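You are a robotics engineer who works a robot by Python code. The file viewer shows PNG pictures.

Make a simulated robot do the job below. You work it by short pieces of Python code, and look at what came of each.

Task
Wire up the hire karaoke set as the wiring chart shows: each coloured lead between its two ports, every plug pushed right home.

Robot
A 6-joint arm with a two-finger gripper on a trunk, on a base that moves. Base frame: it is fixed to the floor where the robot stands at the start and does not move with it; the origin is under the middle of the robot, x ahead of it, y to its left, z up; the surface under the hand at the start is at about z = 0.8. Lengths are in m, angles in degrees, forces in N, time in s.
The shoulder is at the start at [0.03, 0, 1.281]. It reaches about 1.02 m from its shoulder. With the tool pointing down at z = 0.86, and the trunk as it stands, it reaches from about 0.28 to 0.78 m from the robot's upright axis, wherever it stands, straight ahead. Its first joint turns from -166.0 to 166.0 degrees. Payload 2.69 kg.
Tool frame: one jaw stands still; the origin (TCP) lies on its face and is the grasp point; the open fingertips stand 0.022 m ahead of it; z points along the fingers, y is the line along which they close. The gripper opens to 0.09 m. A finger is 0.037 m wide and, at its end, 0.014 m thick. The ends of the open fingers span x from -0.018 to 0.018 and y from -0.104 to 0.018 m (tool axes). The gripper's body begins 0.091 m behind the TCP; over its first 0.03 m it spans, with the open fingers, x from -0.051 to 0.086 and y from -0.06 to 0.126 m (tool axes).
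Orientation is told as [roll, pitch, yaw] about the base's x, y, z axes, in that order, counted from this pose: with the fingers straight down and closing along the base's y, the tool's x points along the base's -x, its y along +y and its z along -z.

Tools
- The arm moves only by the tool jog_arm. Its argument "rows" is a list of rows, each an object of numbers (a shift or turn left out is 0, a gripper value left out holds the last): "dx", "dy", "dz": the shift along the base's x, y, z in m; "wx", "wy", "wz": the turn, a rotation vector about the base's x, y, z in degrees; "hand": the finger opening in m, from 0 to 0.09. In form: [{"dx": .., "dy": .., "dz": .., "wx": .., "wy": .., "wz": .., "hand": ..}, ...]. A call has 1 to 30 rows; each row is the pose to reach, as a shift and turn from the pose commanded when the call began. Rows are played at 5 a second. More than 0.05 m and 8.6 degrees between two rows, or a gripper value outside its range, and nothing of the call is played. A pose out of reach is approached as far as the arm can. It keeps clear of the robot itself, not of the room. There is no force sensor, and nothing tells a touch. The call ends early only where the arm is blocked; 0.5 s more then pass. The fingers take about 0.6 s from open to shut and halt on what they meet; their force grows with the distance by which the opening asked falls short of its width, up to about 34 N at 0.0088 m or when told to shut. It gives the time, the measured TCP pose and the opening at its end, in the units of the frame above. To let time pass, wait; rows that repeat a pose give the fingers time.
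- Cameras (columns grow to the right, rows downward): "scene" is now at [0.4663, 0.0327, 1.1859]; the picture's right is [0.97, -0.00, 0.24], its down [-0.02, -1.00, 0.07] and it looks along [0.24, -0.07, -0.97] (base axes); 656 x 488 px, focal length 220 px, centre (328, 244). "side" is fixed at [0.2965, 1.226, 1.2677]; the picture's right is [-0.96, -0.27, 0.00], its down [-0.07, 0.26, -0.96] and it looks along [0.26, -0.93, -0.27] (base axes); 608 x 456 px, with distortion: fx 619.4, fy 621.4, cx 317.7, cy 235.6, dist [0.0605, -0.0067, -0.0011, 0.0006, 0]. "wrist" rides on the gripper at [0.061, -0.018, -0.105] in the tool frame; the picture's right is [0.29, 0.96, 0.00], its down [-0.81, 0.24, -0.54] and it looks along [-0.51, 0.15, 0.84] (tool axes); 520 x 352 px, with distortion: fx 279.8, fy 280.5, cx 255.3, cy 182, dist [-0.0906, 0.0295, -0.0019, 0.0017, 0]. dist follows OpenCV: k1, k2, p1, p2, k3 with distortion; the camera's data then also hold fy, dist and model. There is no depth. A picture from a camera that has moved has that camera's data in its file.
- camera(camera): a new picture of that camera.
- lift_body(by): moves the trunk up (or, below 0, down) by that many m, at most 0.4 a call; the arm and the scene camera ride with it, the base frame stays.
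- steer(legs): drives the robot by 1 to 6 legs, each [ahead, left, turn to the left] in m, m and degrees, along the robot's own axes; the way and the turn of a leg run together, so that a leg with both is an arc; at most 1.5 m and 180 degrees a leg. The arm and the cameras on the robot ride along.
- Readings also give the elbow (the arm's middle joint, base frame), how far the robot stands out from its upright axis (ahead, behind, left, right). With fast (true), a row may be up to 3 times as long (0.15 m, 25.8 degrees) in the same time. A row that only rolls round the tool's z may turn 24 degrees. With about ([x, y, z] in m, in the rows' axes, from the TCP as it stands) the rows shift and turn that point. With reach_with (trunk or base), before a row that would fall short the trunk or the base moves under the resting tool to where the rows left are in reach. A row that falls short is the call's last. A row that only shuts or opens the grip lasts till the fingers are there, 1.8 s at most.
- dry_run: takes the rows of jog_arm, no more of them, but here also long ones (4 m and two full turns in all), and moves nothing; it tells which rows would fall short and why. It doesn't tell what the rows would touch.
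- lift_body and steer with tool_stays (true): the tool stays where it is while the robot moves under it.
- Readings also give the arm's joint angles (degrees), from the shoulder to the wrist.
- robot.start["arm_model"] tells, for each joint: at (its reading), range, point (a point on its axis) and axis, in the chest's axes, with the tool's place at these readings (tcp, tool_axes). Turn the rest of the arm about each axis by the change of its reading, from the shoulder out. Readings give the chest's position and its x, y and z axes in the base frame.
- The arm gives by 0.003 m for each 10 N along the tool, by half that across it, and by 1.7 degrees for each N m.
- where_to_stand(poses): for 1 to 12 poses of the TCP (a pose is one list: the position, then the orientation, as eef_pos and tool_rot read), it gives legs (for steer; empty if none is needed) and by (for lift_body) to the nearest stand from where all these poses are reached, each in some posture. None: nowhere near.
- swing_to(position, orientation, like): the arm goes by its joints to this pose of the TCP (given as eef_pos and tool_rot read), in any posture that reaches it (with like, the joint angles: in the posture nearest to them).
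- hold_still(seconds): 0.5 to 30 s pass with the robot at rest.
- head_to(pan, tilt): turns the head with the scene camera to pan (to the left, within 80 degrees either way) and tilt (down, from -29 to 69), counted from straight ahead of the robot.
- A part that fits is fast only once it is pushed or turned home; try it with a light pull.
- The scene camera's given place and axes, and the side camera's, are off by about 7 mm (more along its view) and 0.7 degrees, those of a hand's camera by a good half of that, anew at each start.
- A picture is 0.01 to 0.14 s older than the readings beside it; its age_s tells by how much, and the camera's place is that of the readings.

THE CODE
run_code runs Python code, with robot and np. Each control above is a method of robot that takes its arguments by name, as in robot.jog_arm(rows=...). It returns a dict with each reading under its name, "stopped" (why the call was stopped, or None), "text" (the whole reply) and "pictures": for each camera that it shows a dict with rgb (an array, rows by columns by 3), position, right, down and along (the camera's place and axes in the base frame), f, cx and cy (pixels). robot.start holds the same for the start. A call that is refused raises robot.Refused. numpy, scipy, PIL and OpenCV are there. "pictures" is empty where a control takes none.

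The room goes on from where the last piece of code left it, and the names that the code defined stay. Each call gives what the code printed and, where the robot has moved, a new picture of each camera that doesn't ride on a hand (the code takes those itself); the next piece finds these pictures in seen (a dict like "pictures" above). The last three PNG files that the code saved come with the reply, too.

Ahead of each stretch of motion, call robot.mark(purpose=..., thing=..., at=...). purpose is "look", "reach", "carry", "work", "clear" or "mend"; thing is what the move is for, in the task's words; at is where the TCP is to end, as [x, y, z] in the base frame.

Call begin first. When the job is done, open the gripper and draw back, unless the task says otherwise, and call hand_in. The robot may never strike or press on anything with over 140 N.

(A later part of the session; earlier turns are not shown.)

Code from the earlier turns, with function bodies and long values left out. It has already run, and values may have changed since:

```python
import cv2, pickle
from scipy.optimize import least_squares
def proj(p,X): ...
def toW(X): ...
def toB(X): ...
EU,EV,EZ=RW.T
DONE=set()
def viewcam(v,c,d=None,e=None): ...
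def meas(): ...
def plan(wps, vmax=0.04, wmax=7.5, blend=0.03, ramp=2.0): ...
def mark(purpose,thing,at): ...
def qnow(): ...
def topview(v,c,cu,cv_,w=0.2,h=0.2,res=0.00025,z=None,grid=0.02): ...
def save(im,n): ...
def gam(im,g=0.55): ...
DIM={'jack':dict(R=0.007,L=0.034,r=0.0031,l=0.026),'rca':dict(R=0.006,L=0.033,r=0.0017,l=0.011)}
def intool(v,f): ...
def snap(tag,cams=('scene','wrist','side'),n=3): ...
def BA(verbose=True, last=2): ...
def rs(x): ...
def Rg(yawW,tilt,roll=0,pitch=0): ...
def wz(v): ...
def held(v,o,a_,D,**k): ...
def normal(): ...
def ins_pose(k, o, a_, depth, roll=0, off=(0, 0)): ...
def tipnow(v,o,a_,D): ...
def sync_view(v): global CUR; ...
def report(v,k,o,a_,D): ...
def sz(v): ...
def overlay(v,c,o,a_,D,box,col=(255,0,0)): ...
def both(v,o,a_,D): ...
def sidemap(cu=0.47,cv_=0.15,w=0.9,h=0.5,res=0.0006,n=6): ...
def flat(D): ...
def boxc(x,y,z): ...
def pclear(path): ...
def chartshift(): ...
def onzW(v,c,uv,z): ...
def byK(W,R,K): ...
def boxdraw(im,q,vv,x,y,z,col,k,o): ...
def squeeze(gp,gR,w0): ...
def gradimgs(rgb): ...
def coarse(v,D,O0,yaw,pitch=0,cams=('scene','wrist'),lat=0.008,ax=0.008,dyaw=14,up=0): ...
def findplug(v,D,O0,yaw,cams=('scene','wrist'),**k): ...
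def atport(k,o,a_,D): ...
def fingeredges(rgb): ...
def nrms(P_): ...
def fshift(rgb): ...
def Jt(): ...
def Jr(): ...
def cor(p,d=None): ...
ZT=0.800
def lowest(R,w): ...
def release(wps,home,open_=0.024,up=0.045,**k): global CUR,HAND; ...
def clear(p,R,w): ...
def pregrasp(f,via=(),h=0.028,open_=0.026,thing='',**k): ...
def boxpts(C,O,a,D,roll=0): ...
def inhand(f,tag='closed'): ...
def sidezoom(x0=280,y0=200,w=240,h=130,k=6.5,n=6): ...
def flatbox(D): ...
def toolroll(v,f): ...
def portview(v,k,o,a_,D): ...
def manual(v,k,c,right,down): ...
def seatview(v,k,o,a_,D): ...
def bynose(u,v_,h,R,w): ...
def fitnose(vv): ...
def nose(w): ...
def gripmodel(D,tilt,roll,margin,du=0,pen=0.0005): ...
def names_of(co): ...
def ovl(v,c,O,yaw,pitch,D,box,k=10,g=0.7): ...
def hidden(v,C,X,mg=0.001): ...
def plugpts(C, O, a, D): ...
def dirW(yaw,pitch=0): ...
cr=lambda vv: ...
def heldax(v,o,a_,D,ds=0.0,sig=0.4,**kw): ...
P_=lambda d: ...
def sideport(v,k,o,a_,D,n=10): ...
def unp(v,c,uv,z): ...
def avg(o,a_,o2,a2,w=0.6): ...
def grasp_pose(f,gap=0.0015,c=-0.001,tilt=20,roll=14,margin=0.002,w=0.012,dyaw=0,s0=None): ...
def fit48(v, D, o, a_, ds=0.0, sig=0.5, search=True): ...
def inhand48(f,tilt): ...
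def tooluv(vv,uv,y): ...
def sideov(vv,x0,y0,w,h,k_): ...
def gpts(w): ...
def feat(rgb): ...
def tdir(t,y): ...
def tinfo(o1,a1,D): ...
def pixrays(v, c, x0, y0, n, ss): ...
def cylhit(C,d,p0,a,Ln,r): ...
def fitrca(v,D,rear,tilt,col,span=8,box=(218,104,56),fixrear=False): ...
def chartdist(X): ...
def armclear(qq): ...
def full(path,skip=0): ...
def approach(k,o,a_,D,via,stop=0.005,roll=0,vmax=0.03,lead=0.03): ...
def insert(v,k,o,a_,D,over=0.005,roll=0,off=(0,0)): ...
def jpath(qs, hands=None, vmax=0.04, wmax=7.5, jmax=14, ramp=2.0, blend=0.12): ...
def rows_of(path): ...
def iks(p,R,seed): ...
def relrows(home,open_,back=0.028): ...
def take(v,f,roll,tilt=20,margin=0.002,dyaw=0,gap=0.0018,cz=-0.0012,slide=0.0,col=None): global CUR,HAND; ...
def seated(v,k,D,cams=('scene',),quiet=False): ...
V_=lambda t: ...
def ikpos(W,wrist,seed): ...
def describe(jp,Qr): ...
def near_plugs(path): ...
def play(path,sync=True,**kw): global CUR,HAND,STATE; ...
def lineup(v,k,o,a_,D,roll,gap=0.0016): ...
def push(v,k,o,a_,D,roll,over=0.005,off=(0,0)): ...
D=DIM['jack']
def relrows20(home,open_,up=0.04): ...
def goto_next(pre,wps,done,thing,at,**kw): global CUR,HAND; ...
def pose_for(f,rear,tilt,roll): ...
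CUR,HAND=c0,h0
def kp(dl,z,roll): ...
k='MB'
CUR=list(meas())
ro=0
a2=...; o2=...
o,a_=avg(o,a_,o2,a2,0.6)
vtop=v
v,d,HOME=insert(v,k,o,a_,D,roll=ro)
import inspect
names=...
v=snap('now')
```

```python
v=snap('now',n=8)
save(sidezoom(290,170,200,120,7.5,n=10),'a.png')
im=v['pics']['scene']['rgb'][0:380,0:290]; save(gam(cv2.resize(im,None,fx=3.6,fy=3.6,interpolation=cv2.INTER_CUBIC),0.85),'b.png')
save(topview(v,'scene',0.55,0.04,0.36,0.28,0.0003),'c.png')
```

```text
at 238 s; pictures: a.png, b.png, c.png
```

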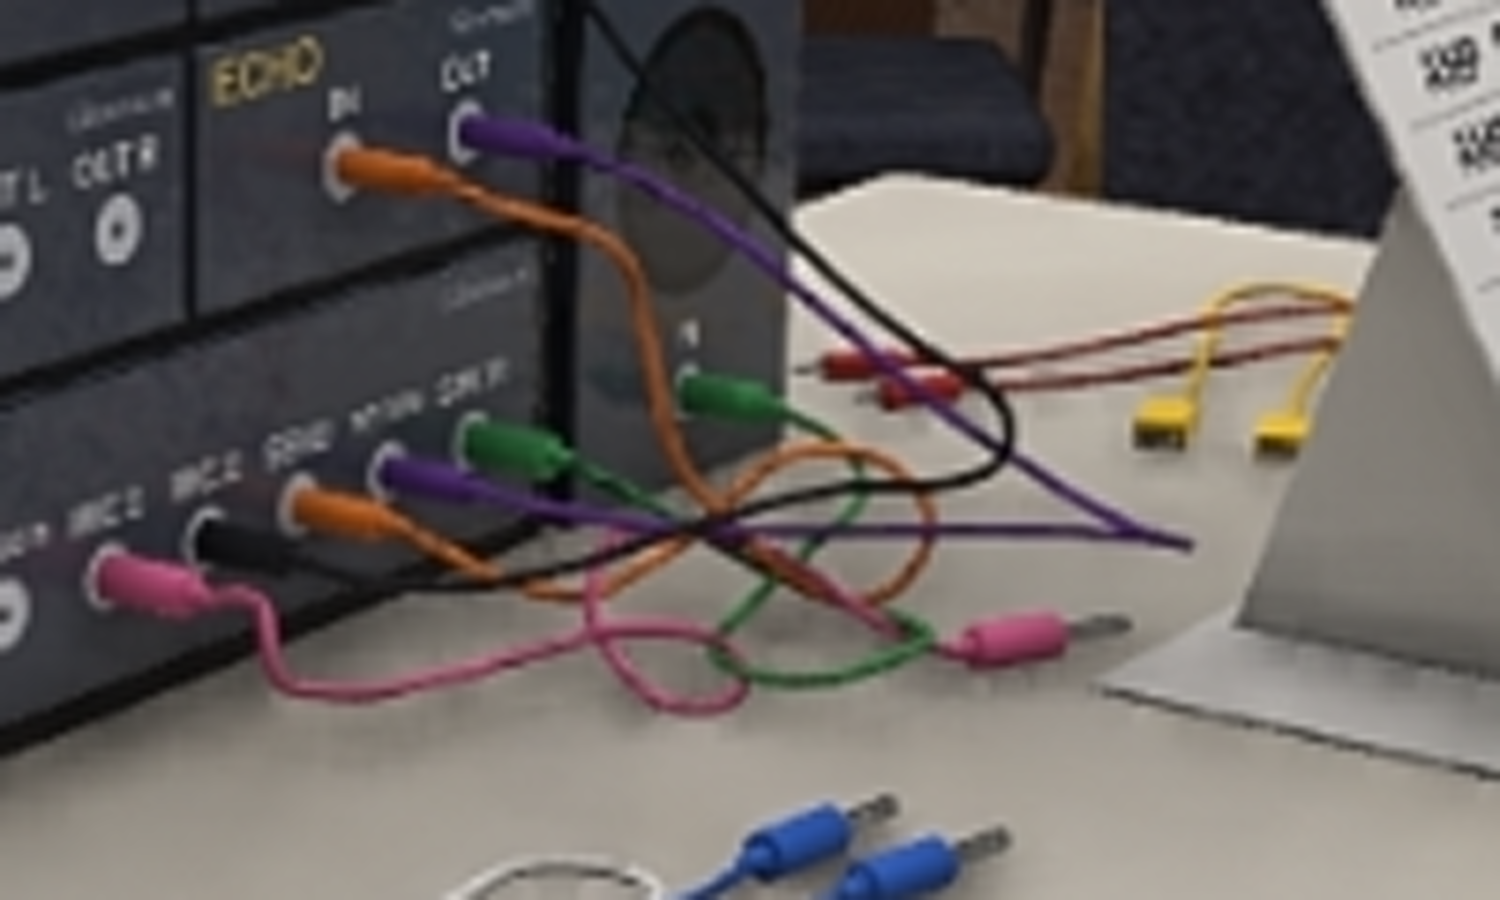

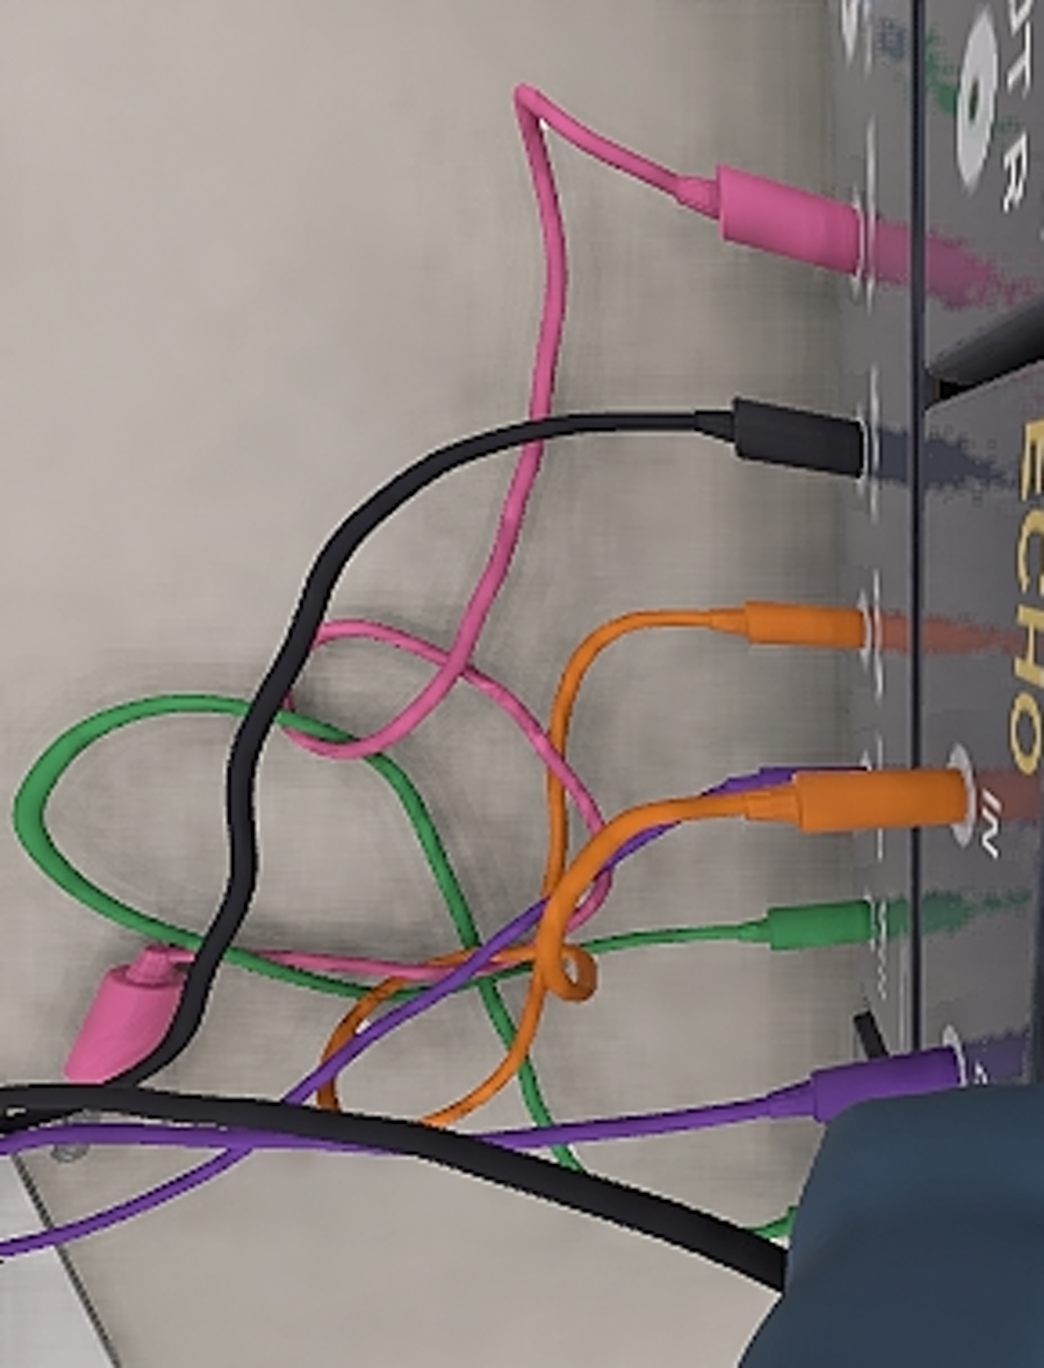

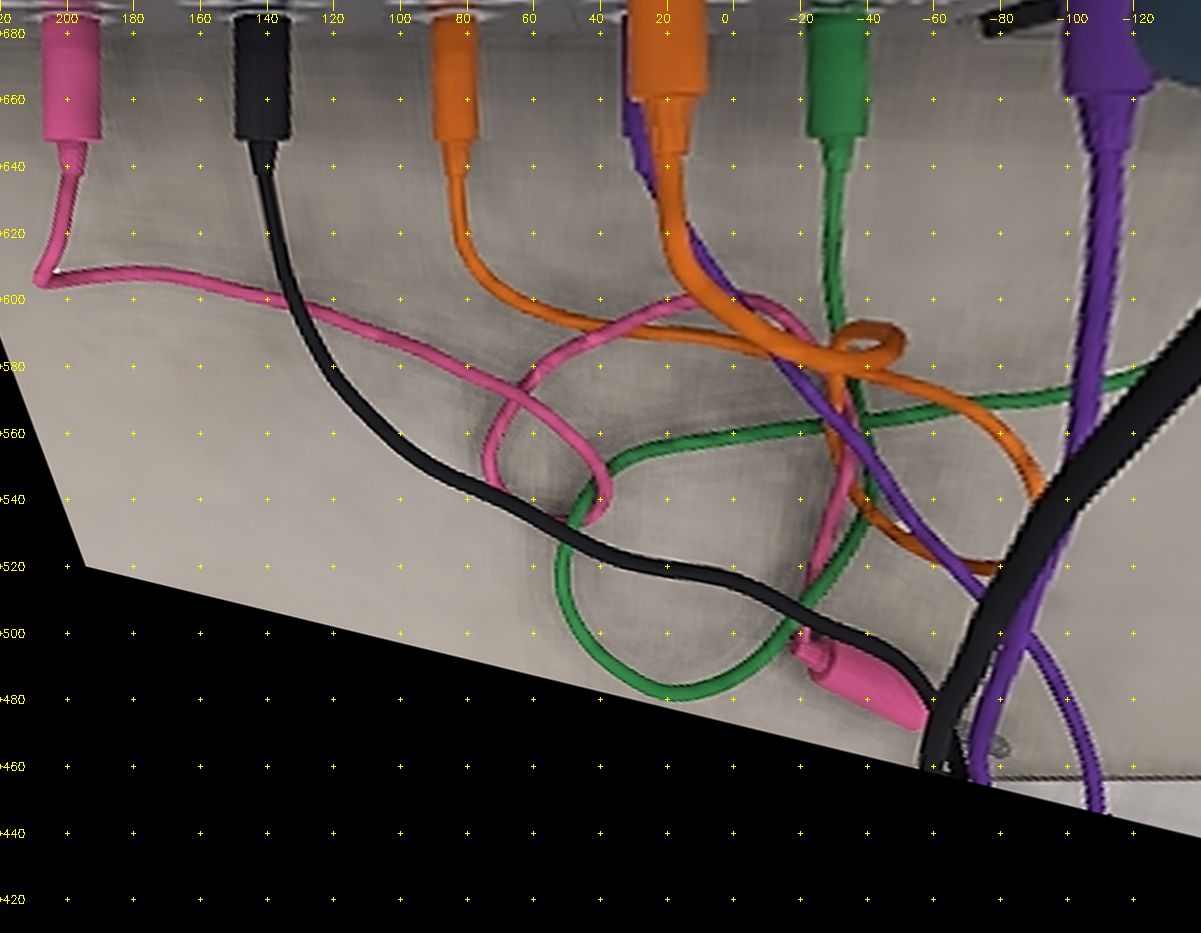

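```python
D=DIM['jack']
f=findplug(v,D,[0.476,-0.057],-113,cams=('scene','side'),lat=0.004,ax=0.004,dyaw=8); print(f['O'],f['yaw']); save(f['im'],'a.png')
gp,gR=grasp_pose(f,w=0.026,tilt=20,roll=15,margin=0.002); print(toW(gp))
X=toW(gpts(0.026)@gR.T+gp); print(X.min(0),X.max(0))
print('scene cam at grasp',toW(gp+gR@((np.array(v['pics']['scene']['position'])-v['pos'])@v['R'])))
pre=relrows20(HOME,0.022)
pg=gp+EZ*0.028+EV*0.004
wps=[(toB([0.565,0.10,1.085]),Rg(-25,20,3),0.026),(toB([0.455,0.115,0.96]),Rg(-95,20,12)),(toB([0.445,0.06,0.865]),gR),(pg+EU*-0.015+EV*0.018,gR),(pg,gR)]
c0,h0=list(CUR),HAND; CUR=[pre[-1][0],pre[-1][1]]; HAND=pre[-1][2]
rest=plan(wps,vmax=0.037,blend=0.018,ramp=1.5); CUR,HAND=c0,h0
print(full(pre+rest+[(gp,gR,0.02)],3)); near_plugs(rest+[(gp,gR,0.02)])
```

```text
plug [ 478.41  -54.47  807.63 -116.22    0.77    0.  ] sd [0.08 0.12 0.11 0.15 0.24 0.01] n [64, 68] inl 111 / 132
[ 0.4784 -0.0545  0.8076] -116.21843821147927
[ 0.4915 -0.0322  0.831 ]
[ 0.4202 -0.0951  0.8055] [0.6104 0.1265 1.1047]
scene cam at grasp [ 0.5439 -0.0479  0.9125]
OK rows 27 err 0.0000 min [ 24.   4.  82. -45.  32. -33.] max [ 41.  27. 127.  12.  59. 145.] step [ 4.  4.  4.  4.  3. 11.]
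  clear of panel, chart (mm) [10 45] at rows [ 0 23] of 24
  arm clear of chart, cabinets [ 54 148] at [26 26]
True
  plugs {'EOUT': 28, 'MB': 29}
at 238 s; pictures: a.png
```

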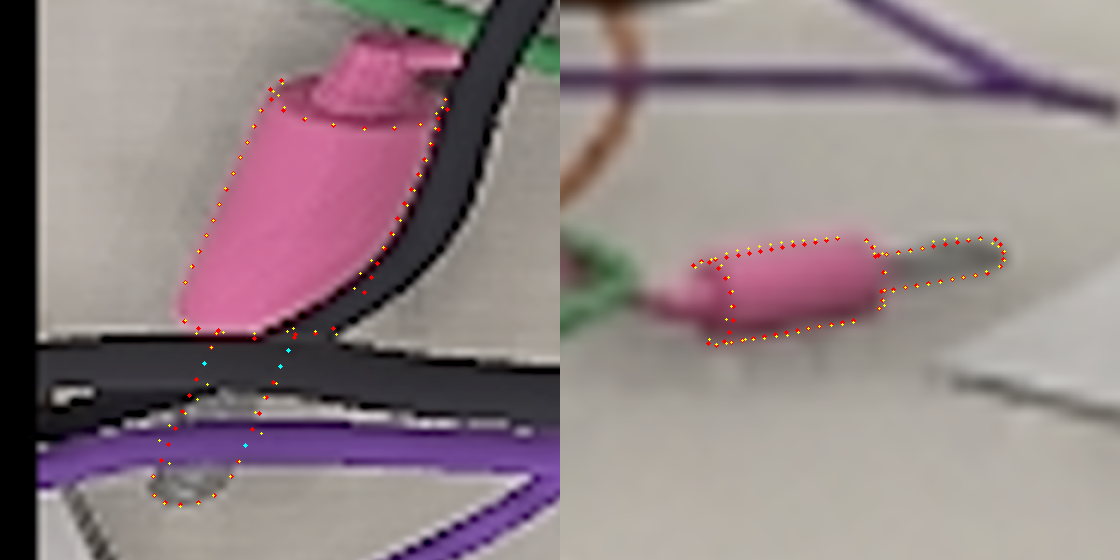

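```python
f=dict(f,O=np.array([0.4775,-0.0555,ZT+D['R']]),yaw=-114.5)
gp,gR=grasp_pose(f,w=0.026,tilt=20,roll=15,margin=0.002); pg=gp+EZ*0.026+EV*0.002
wps=[(toB([0.565,0.10,1.085]),Rg(-25,20,3),0.026),(toB([0.455,0.115,0.96]),Rg(-95,20,12)),(toB([0.445,0.06,0.872]),gR),(pg+EU*-0.015+EV*0.018+EZ*0.002,gR),(pg,gR)]
v=goto_next(relrows20(HOME,0.022),wps,"black plug in MICS B","second pink plug",gp)
f=findplug(v,D,f['O'],f['yaw'],lat=0.005,ax=0.005,dyaw=8); save(np.hstack([f['im'],wz(v)]),'a.png'); save(v['pics']['wrist']['rgb'],'b.png'); chartshift()
```

```text
OK rows 26 err 0.0000 min [ 24.   4.  82. -43.  34. -33.] max [ 41.  24. 127.  12.  59. 142.] step [ 4.  4.  4.  4.  3. 11.]
  clear of panel, chart (mm) [10 43] at rows [ 0 22] of 23
  arm clear of chart, cabinets [ 50 152] at [26 26]
  plugs {'EOUT': 29, 'MB': 29}
t 239.5 W [0.6466 0.0414 1.0624] err mm [-0.6 -0.5 -0.8] deg [ 0.1 -0.4 -0.2] width 0.022 j [40.9, 21.3, 0.0, 84.2, 12.5, 54.6, -32.7]
t 245.2 W [ 0.489  -0.0283  0.8568] err mm [-0.8  2.6 -0.2] deg [-0.1  0.3 -0.2] width 0.026 j [39.4, 23.2, 0.0, 117.5, -41.3, 34.0, 133.2]
plug [ 478.1   -55.46  807.21 -116.53    0.29    0.  ] sd [0.04 0.07 0.07 0.1  0.19 0.01] n [41, 64] inl 94 / 105
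chart shift px [0.01 0.  ]
at 245 s; pictures: scene, side, a.png, b.png
```

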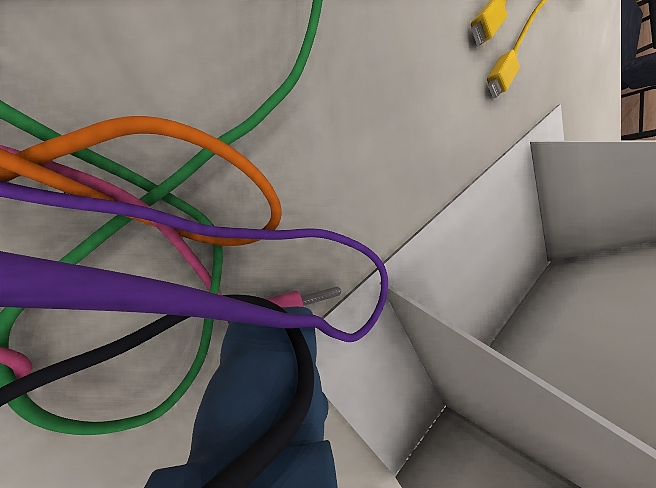

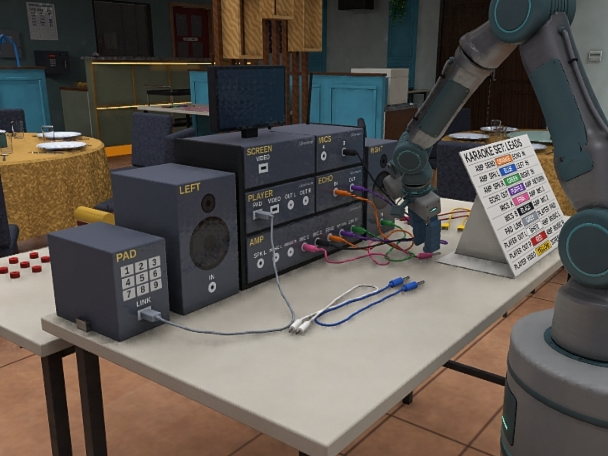

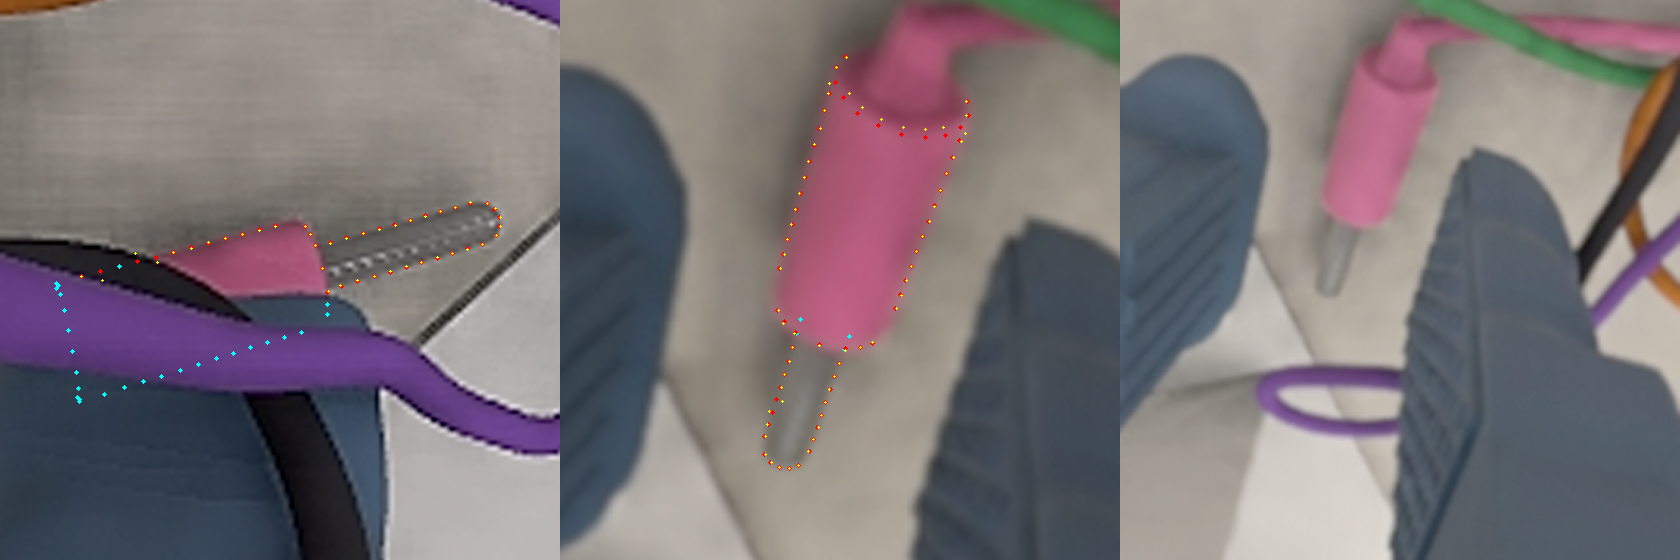

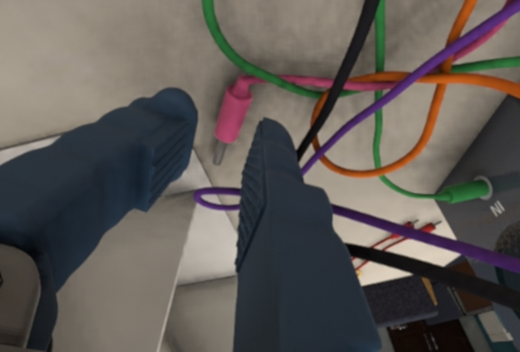

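```python
save(sidezoom(300,130,190,140,7,n=10),'a.png')
save(topview(v,'wrist',0.5,-0.03,0.16,0.14,0.0002,grid=0.01),'b.png')
```

```text
at 245 s; pictures: a.png, b.png
```

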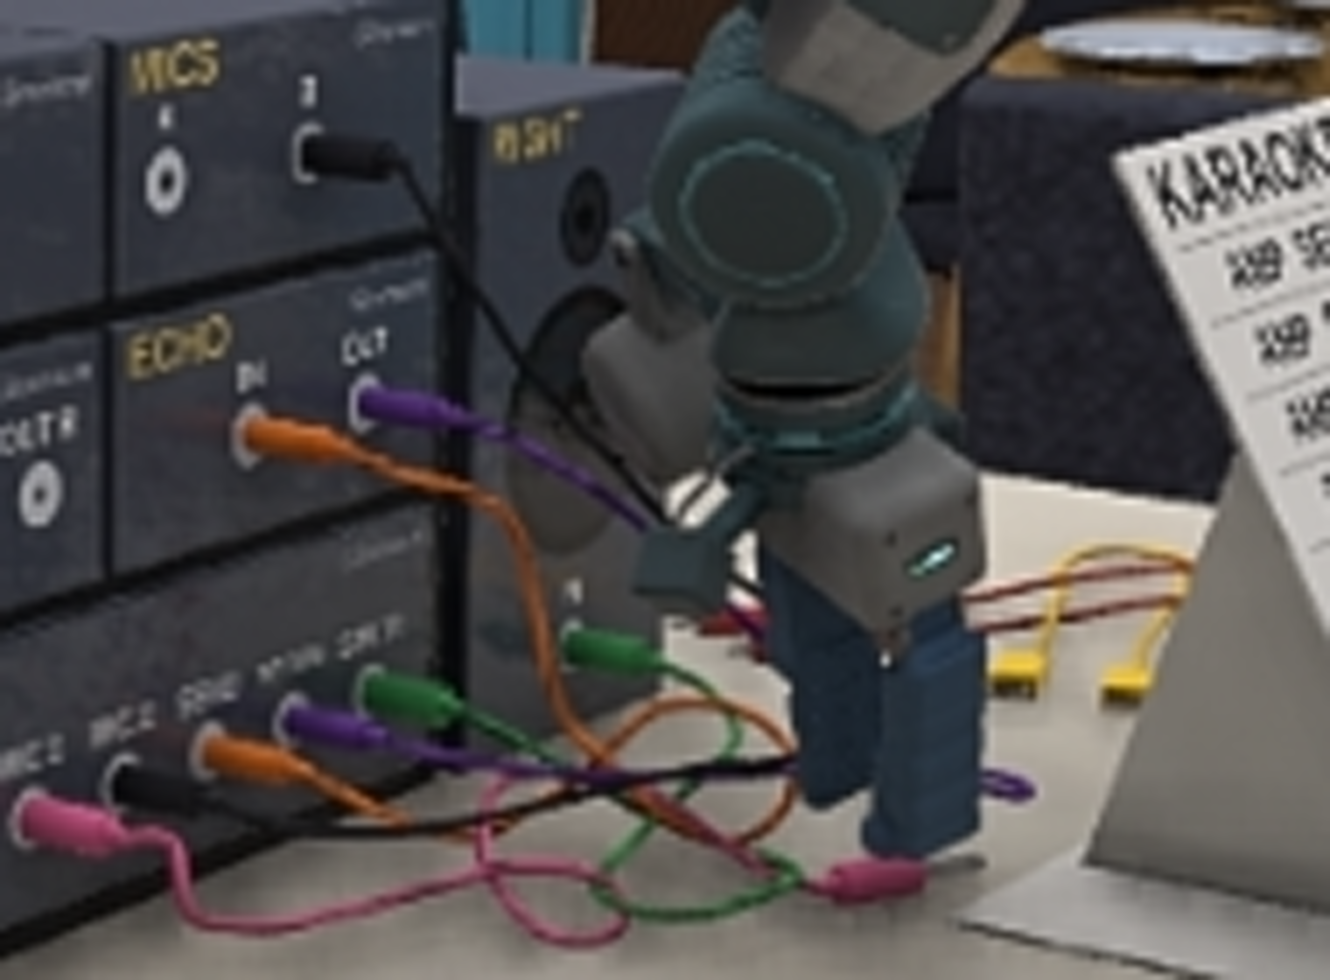

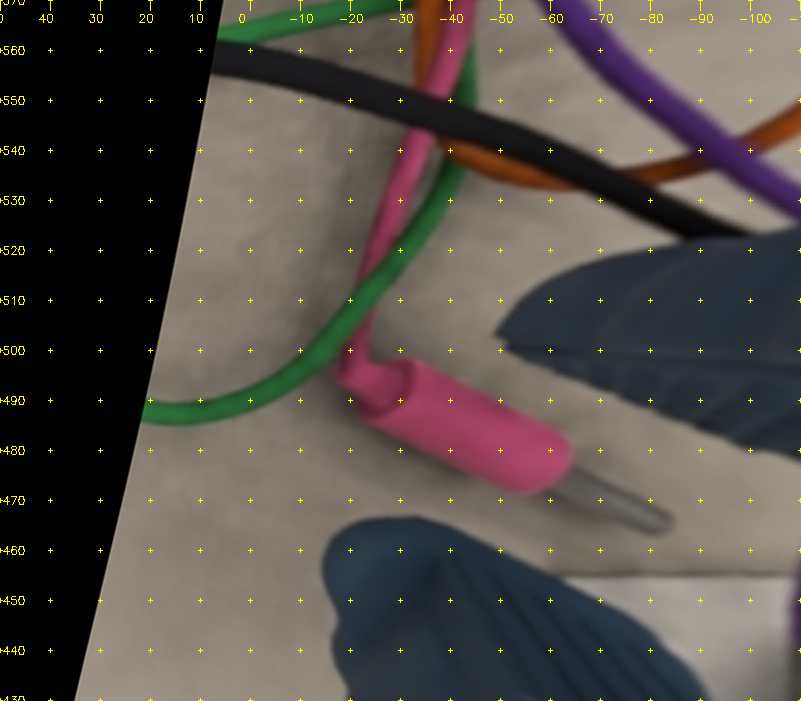

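```python
mark("reach","second pink plug",grasp_pose(f,tilt=20,roll=15,margin=0.002)[0])
v,f2,o,a_=take(v,f,15,tilt=20,margin=0.002,slide=0.004); CUR=list(meas()); save(v['pics']['wrist']['rgb'],'b.png')
```

```text
clear of panel, chart (mm) [68 40] at rows [5 1] of 7
t 247.0 W [ 0.4923 -0.0346  0.8299] err mm [ 0.6 -1.1 -0.3] deg [-0.1  0.1  0.1] width 0.0193 j [39.9, 26.8, 0.0, 117.1, -44.9, 32.0, 138.7]
t 248.8 W [ 0.4914 -0.034   0.8254] err mm [-0.4 -0.4  1.3] deg [ 0.3 -0.1  0. ] width 0.0109 j [39.9, 27.3, 0.0, 117.2, -45.1, 31.6, 139.3]
plug [ 477.73  -55.37  807.83 -118.93   -0.8     0.  ] sd [0.06 0.1  0.09 0.16 0.22 0.01] n [26, 45] inl 50 / 71
 in tool [-18.8  -7.3  23.9] tilt 20.0 yaw -2.4 tip [-46.9  -8.5  34.1] rear [10.8 -6.  13.1]
at 249 s; pictures: scene, side, a.png, b.png
```

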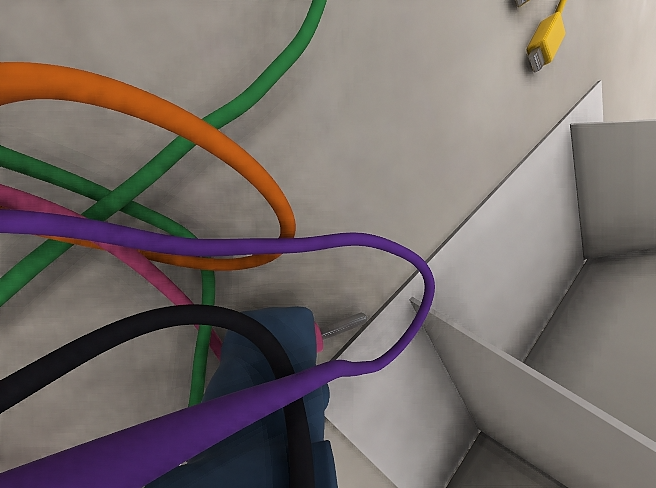

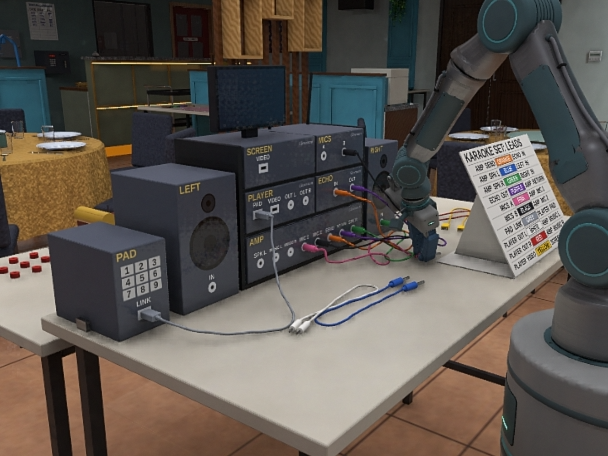

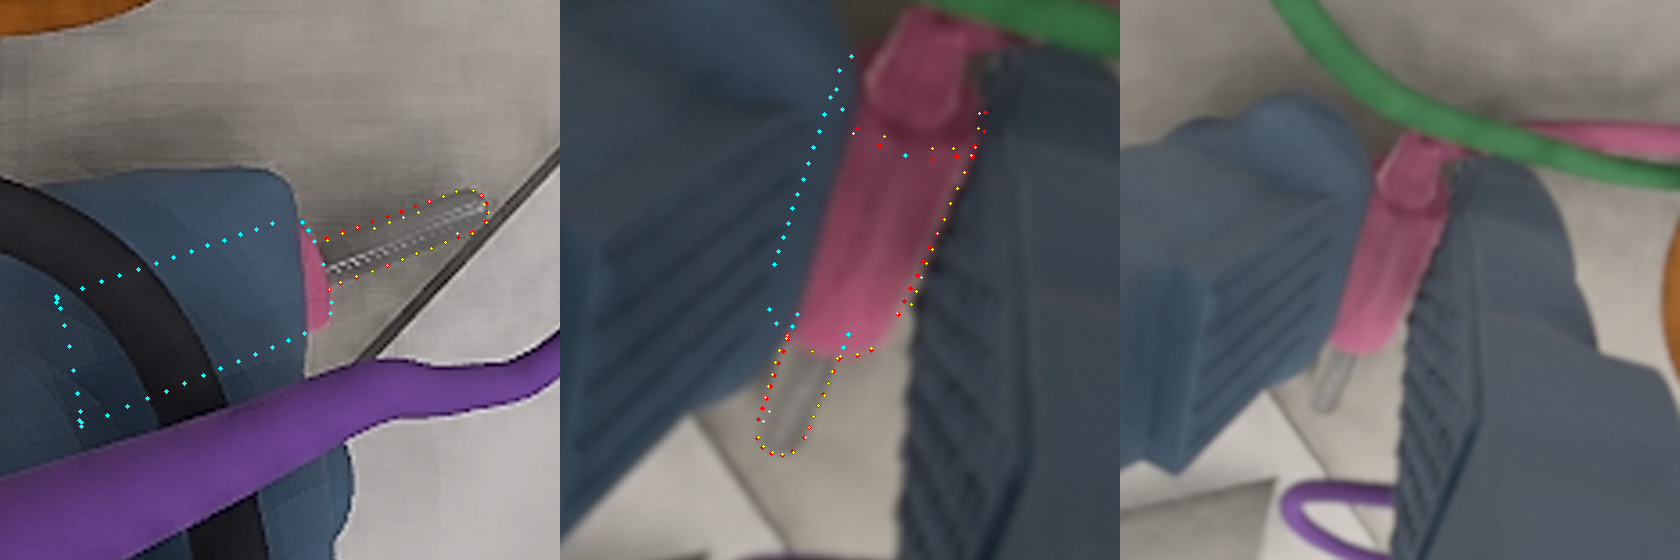

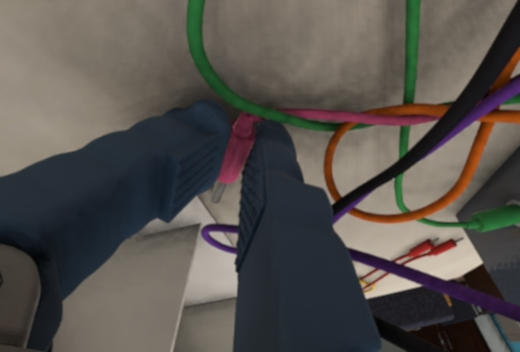

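```python
k='MA'; pp,pR=ins_pose(k,o,a_,D['l']+0.005,0); print(toW(pp))
mark("carry","second pink plug to MICS A",pp)
R1=CUR[1]
wps=[(CUR[0]+EZ*0.022+EV*0.01-EU*0.004,R1),(toB([0.475,0.045,0.885]),Rg(-95,20,12)),(toB([0.515,0.10,0.96]),Rg(-40,20,5)),(toB([0.555,0.113,1.015]),pR)]
path=plan(wps,vmax=0.028,blend=0.018); ok=full(path); near_plugs(path)
if ok:
    play(path); v=snap('mid'); save(sidezoom(280,130,190,140,7,n=6),'a.png'); save(v['pics']['wrist']['rgb'],'b.png')
```

```text
[0.6167 0.1209 1.0648]
OK rows 19 err 0.0000 min [ 32.   8. 108. -45.  30. -20.] max [ 40.  27. 125.   8.  43. 139.] step [ 2.  3.  3.  4.  2. 11.]
  clear of panel, chart (mm) [68 46] at rows [9 0] of 19
  arm clear of chart, cabinets [ 54 149] at [0 0]
  plugs {'EOUT': 30, 'EIN': 35}
t 253.1 W [0.5539 0.1133 1.0144] err mm [-1.1  0.3 -0.6] deg [ 0.  -0.  -0.3] width 0.0111 j [34.7, 9.3, 0.0, 108.1, 7.9, 43.4, -20.4]
at 253 s; pictures: scene, side, a.png, b.png
```

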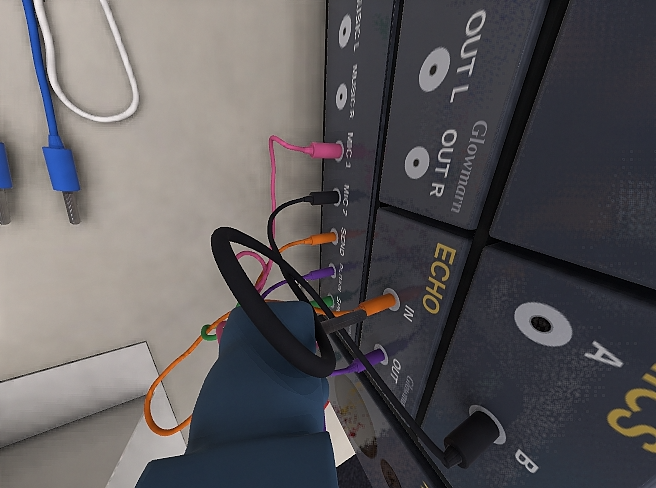

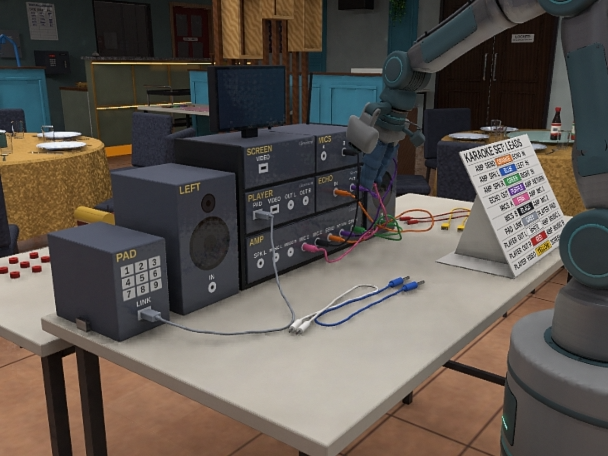

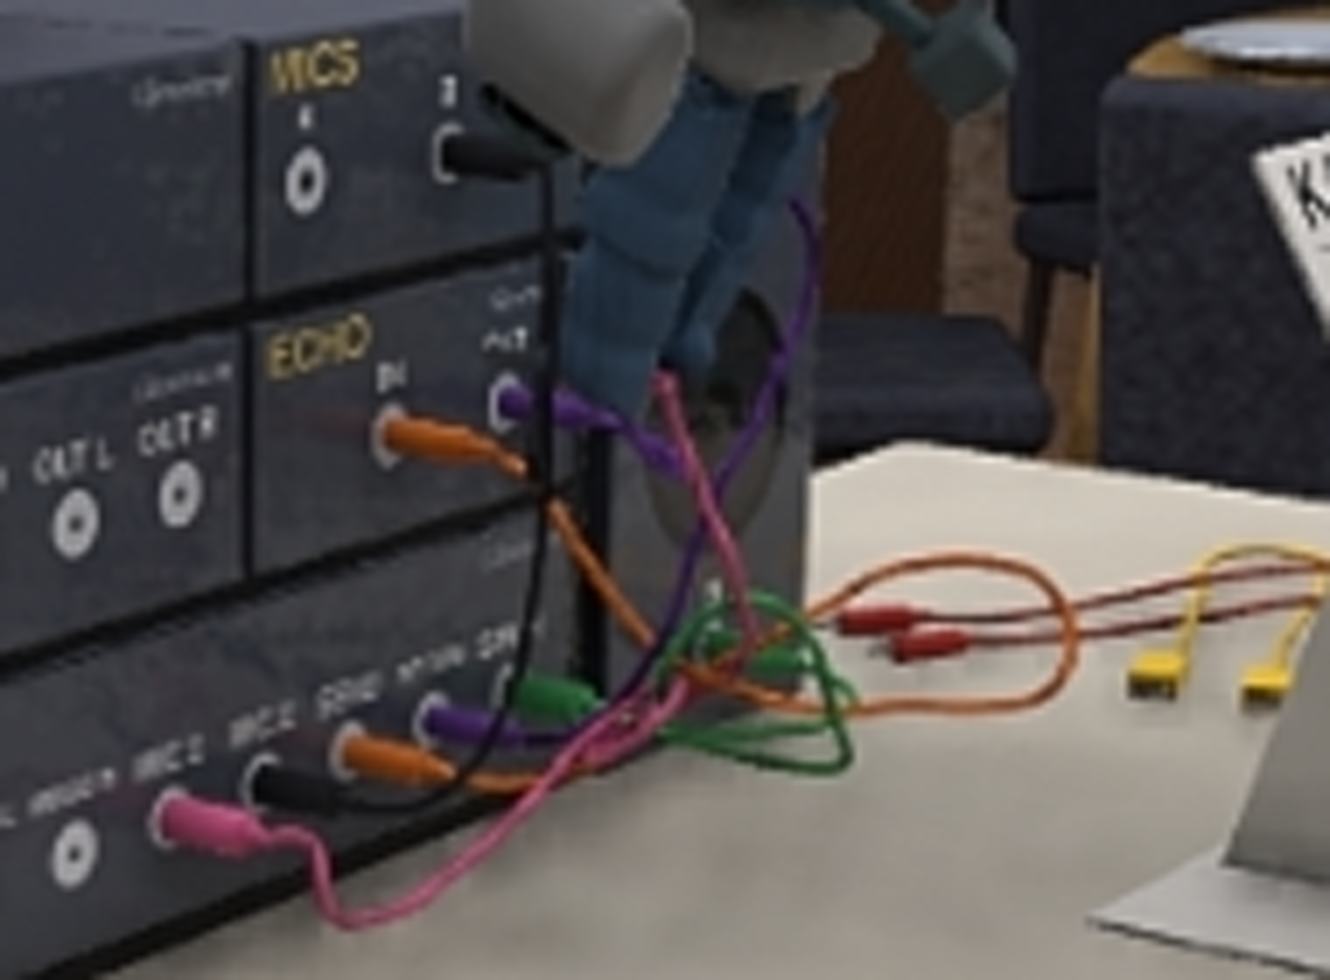

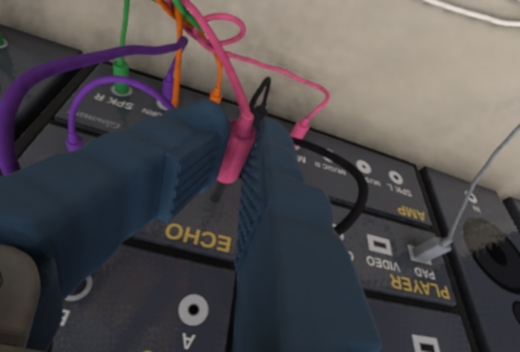

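```python
v=snap('mid',n=8)
im=v['pics']['scene']['rgb'][170:488,130:560]; save(gam(cv2.resize(im,None,fx=3.4,fy=3.4,interpolation=cv2.INTER_CUBIC),0.55),'a.png')
save(gam(sidezoom(330,130,90,110,11,n=12),0.6),'b.png')
save(gam(cv2.resize(v['pics']['wrist']['rgb'][40:352,100:440],None,fx=3.4,fy=3.4,interpolation=cv2.INTER_CUBIC),0.55),'c.png')
```

```text
at 253 s; pictures: a.png, b.png, c.png
```

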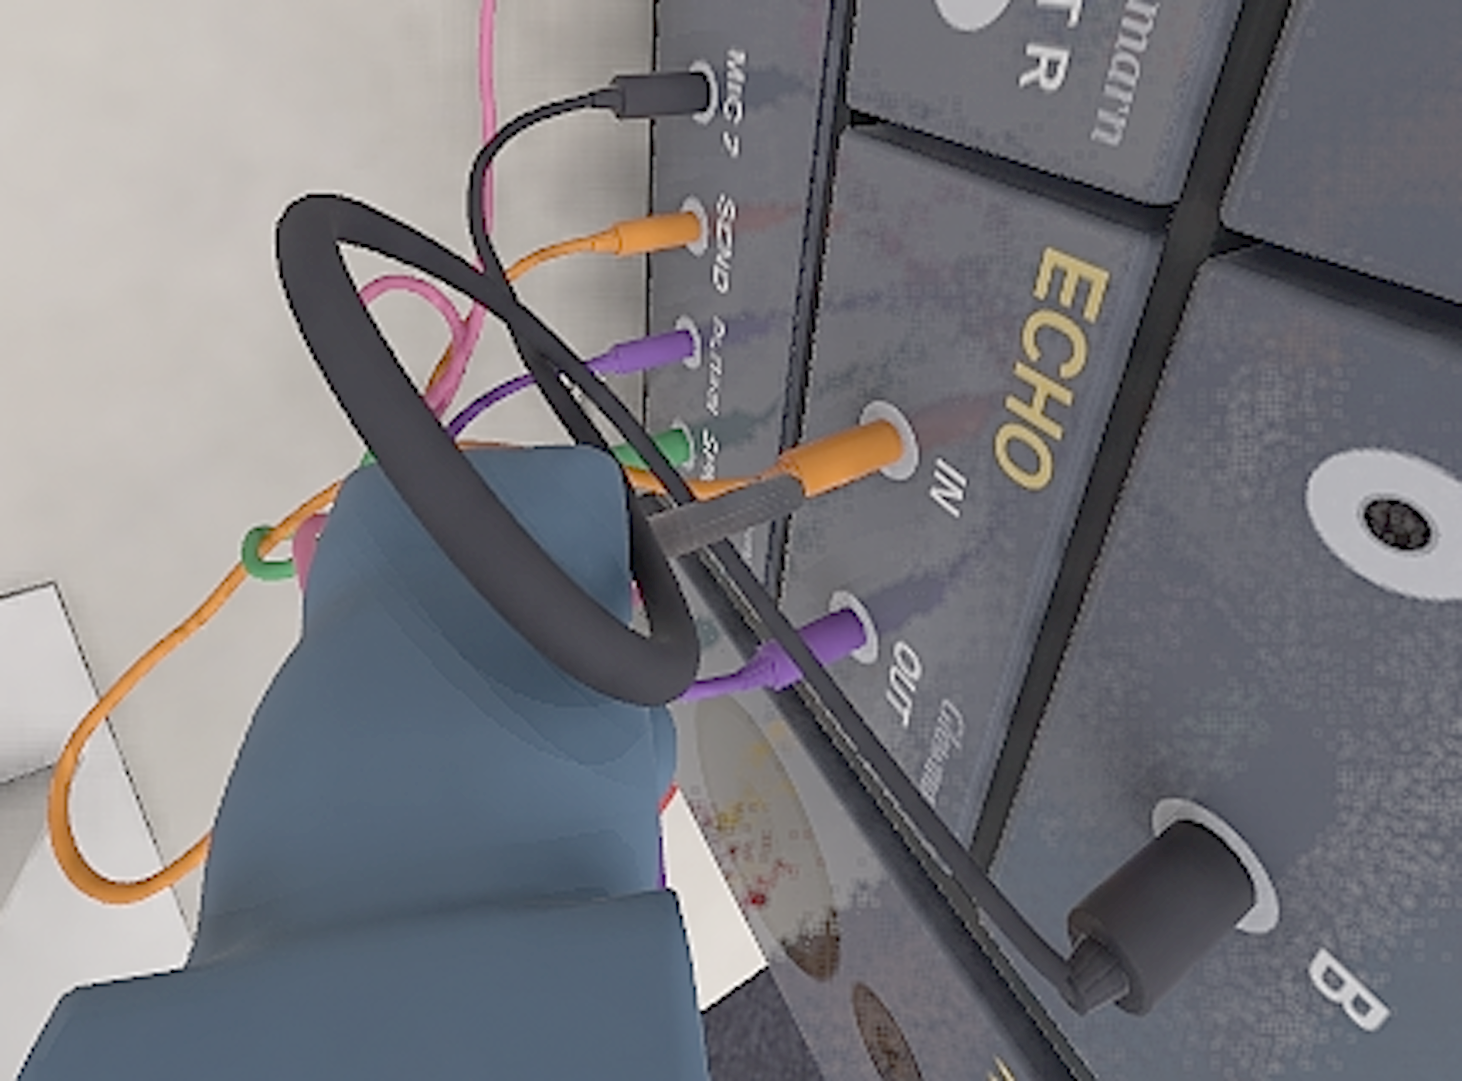

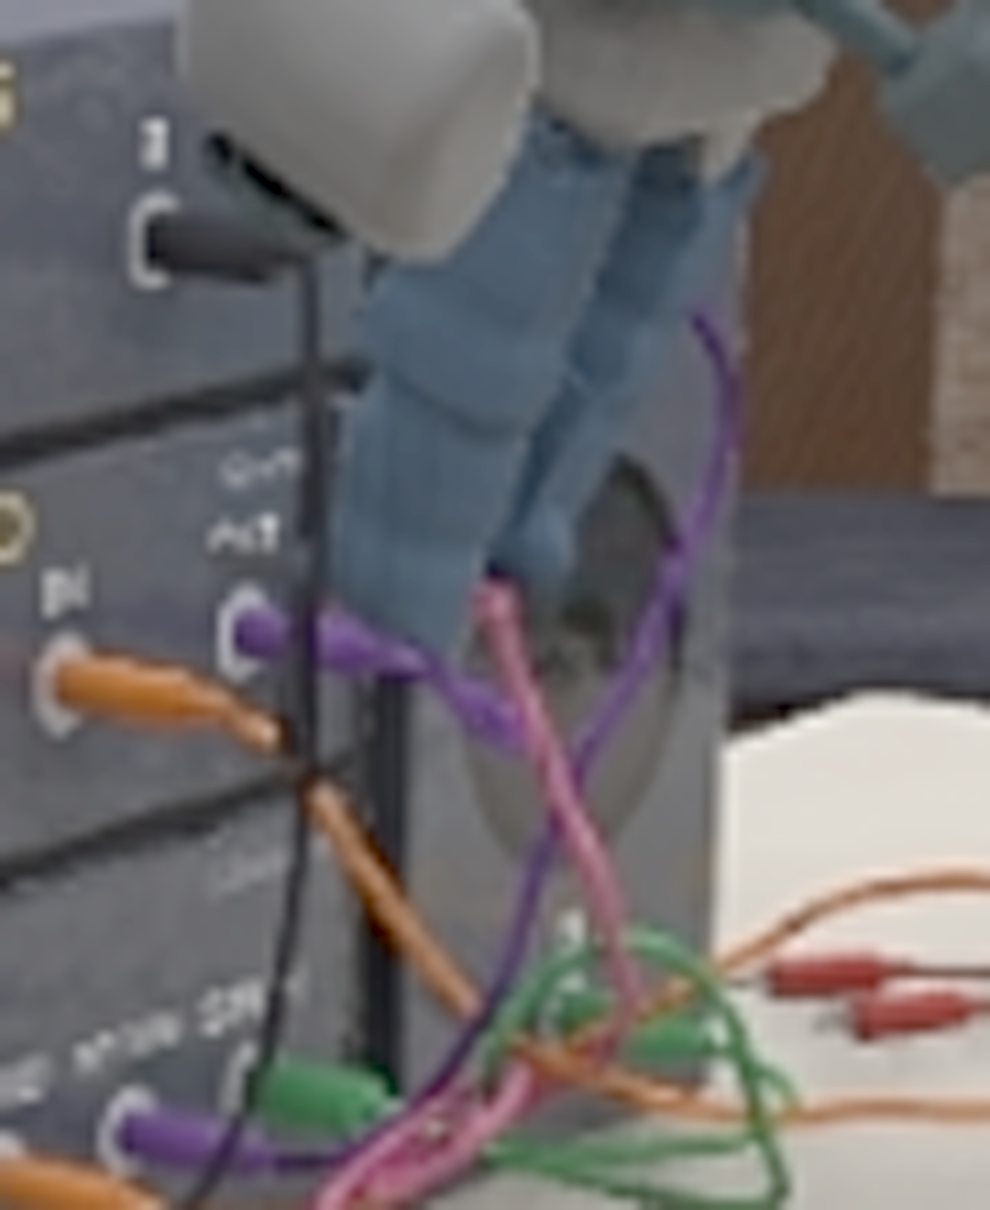

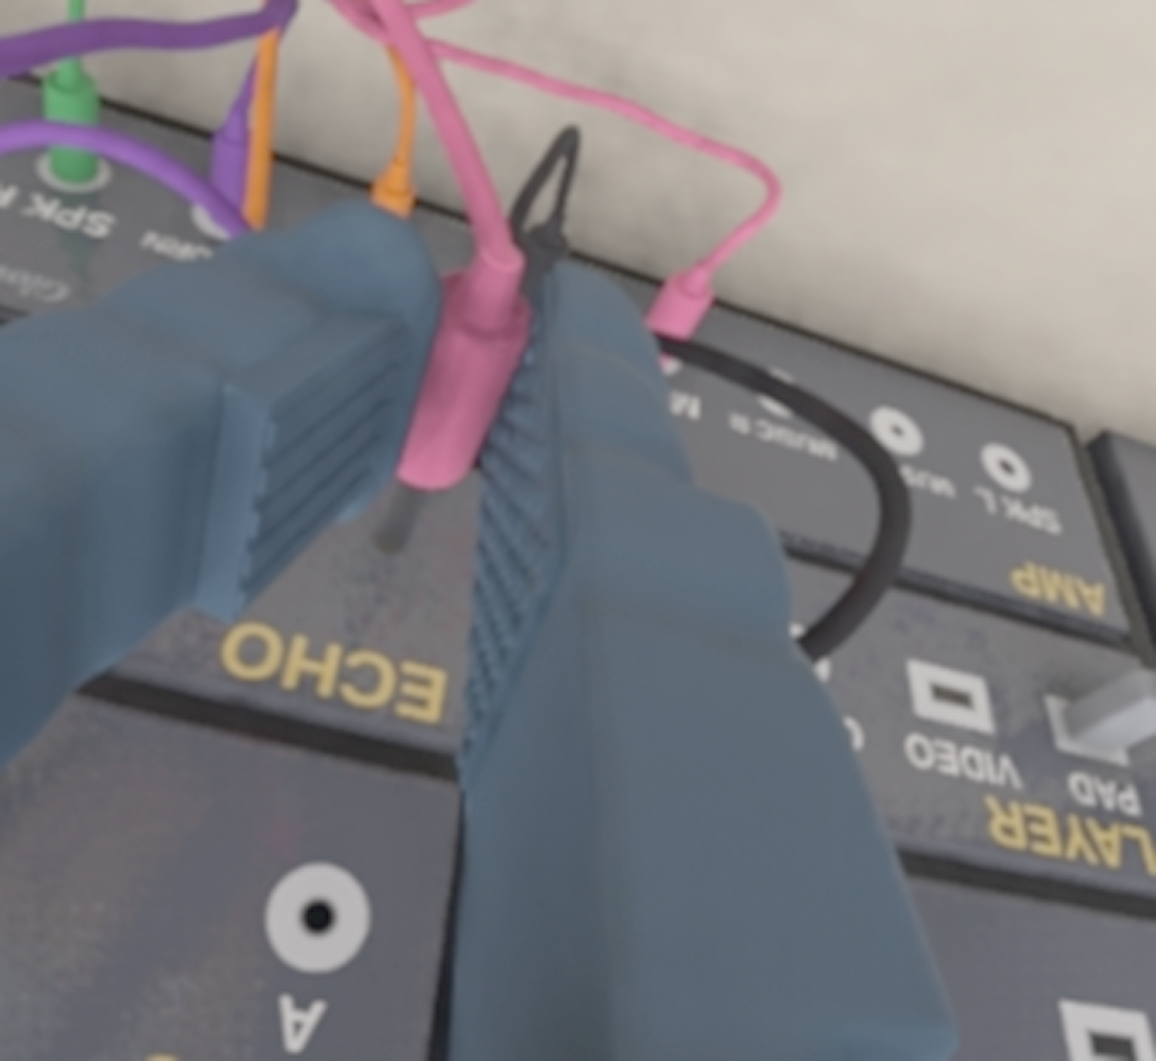

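```python
qs=viewcam(v,'scene'); qw=viewcam(v,'wrist')
def ray(q,uv):
    C=np.array(q['position']); s=least_squares(lambda x:proj(q,C+np.array(q['along'])+x[0]*np.array(q['right'])+x[1]*np.array(q['down']))[0]-uv,[0,0]).x
    d=np.array(q['along'])+s[0]*np.array(q['right'])+s[1]*np.array(q['down']); return C,d
print(toW(np.array(qs['position'])))
for (x,y,wd) in [(480,190,19),(540,370,24),(590,440,30),(660,580,45),(660,670,62),(540,580,78),(400,400,72),(315,240,62),(420,260,42),(520,325,30),(640,445,27),(780,620,27),(950,870,32),(1050,965,36)]:
    C,d=ray(qs,np.array([130+x/3.4,170+y/3.4])); dep=0.004*220/(wd/3.4); X=C+d*dep
    print((x,y),toW(X).round(3),proj(qw,X)[0].round())
print('tcp',toW(v['pos']),'tip',toW(v['pos']+v['R']@(o+a_*D['l'])))
```

```text
[0.5441 0.1885 1.0717]
(480, 190) [0.581 0.136 0.922] [281. 104.]
(540, 370) [0.577 0.12  0.969] [255. 138.]
(590, 440) [0.575 0.125 0.996] [261. 172.]
(660, 580) [0.569 0.135 1.029] [280. 223.]
(660, 670) [0.561 0.145 1.043] [306. 249.]
(540, 580) [0.553 0.158 1.044] [344. 252.]
(400, 400) [0.548 0.164 1.034] [361. 229.]
(315, 240) [0.545 0.169 1.022] [371. 204.]
(420, 260) [0.555 0.159 1.004] [336. 178.]
(520, 325) [0.569 0.139 0.986] [289. 159.]
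(640, 445) [0.585 0.118 0.991] [244. 172.]
(780, 620) [0.6   0.095 1.01 ] [193. 202.]
(950, 870) [0.605 0.082 1.042] [152. 252.]
(1050, 965) [0.606 0.085 1.054] [150. 278.]
tcp [0.5547 0.1131 1.0144] tip [0.6108 0.1071 0.9984]
at 253 s; pictures: none, as the robot has not moved
```

```python
CUR=list(meas())
path,ok=approach(k,o,a_,D,[(toB([0.562,0.118,1.066]),None)],roll=0,lead=0.03); near_plugs(path)
if ok:
    play(path); v=atport(k,o,a_,D); f2,o2,a2=held(v,o,a_,D,rngs=(0.0015,0.001,0.001)); report(v,k,o2,a2,D)
    save(np.hstack([f2['im'],wz(v)]),'a.png'); save(sidezoom(280,120,190,150,6,n=6),'b.png')
```

```text
OK rows 9 err 0.0000 min [ 32.   9.  92.   6.  43. -20.] max [ 35.  16. 108.   8.  53. -16.] step [1. 3. 5. 1. 4. 1.]
  clear of panel, chart (mm) [38 79] at rows [7 0] of 9
  arm clear of chart, cabinets [127 182] at [0 8]
  plugs {}
t 255.0 W [0.6194 0.1207 1.0646] err mm [ 2.7 -0.2 -0.2] deg [ 0.2 -0.   0.2] width 0.0111 j [32.4, 15.5, 0.0, 91.7, 6.0, 53.4, -16.4]
  rings [('scene', 'MUSL'), ('scene', 'MUSR'), ('scene', 'OUTL'), ('scene', 'OUTR'), ('scene', 'MA'), ('wrist', 'SPKL'), ('wrist', 'MUSL'), ('wrist', 'MUSR'), ('wrist', 'PVID'), ('wrist', 'OUTL'), ('wrist', 'OUTR'), ('wrist', 'SVID'), ('wrist', 'MA')]
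  tip-port mm u -2.6 v -0.2 z 0.3 | shoulder gap 32.6 | yaw 0.2 pitch 0.1
plug [ 645.2   114.48 1048.91    0.54    0.4     0.  ] sd [0.13 0.04 0.09 0.15 0.25 0.01] n [25, 48] inl 57 / 73
 in tool [-18.6  -7.3  23.9] tilt 19.6 yaw -2.4 tip [-46.9  -8.6  33.9] rear [11.  -6.  13.3]
  tip-port mm u -2.7 v -0.3 z 0.4 | shoulder gap 32.7 | yaw 0.2 pitch 0.4
at 255 s; pictures: scene, side, a.png, b.png
```

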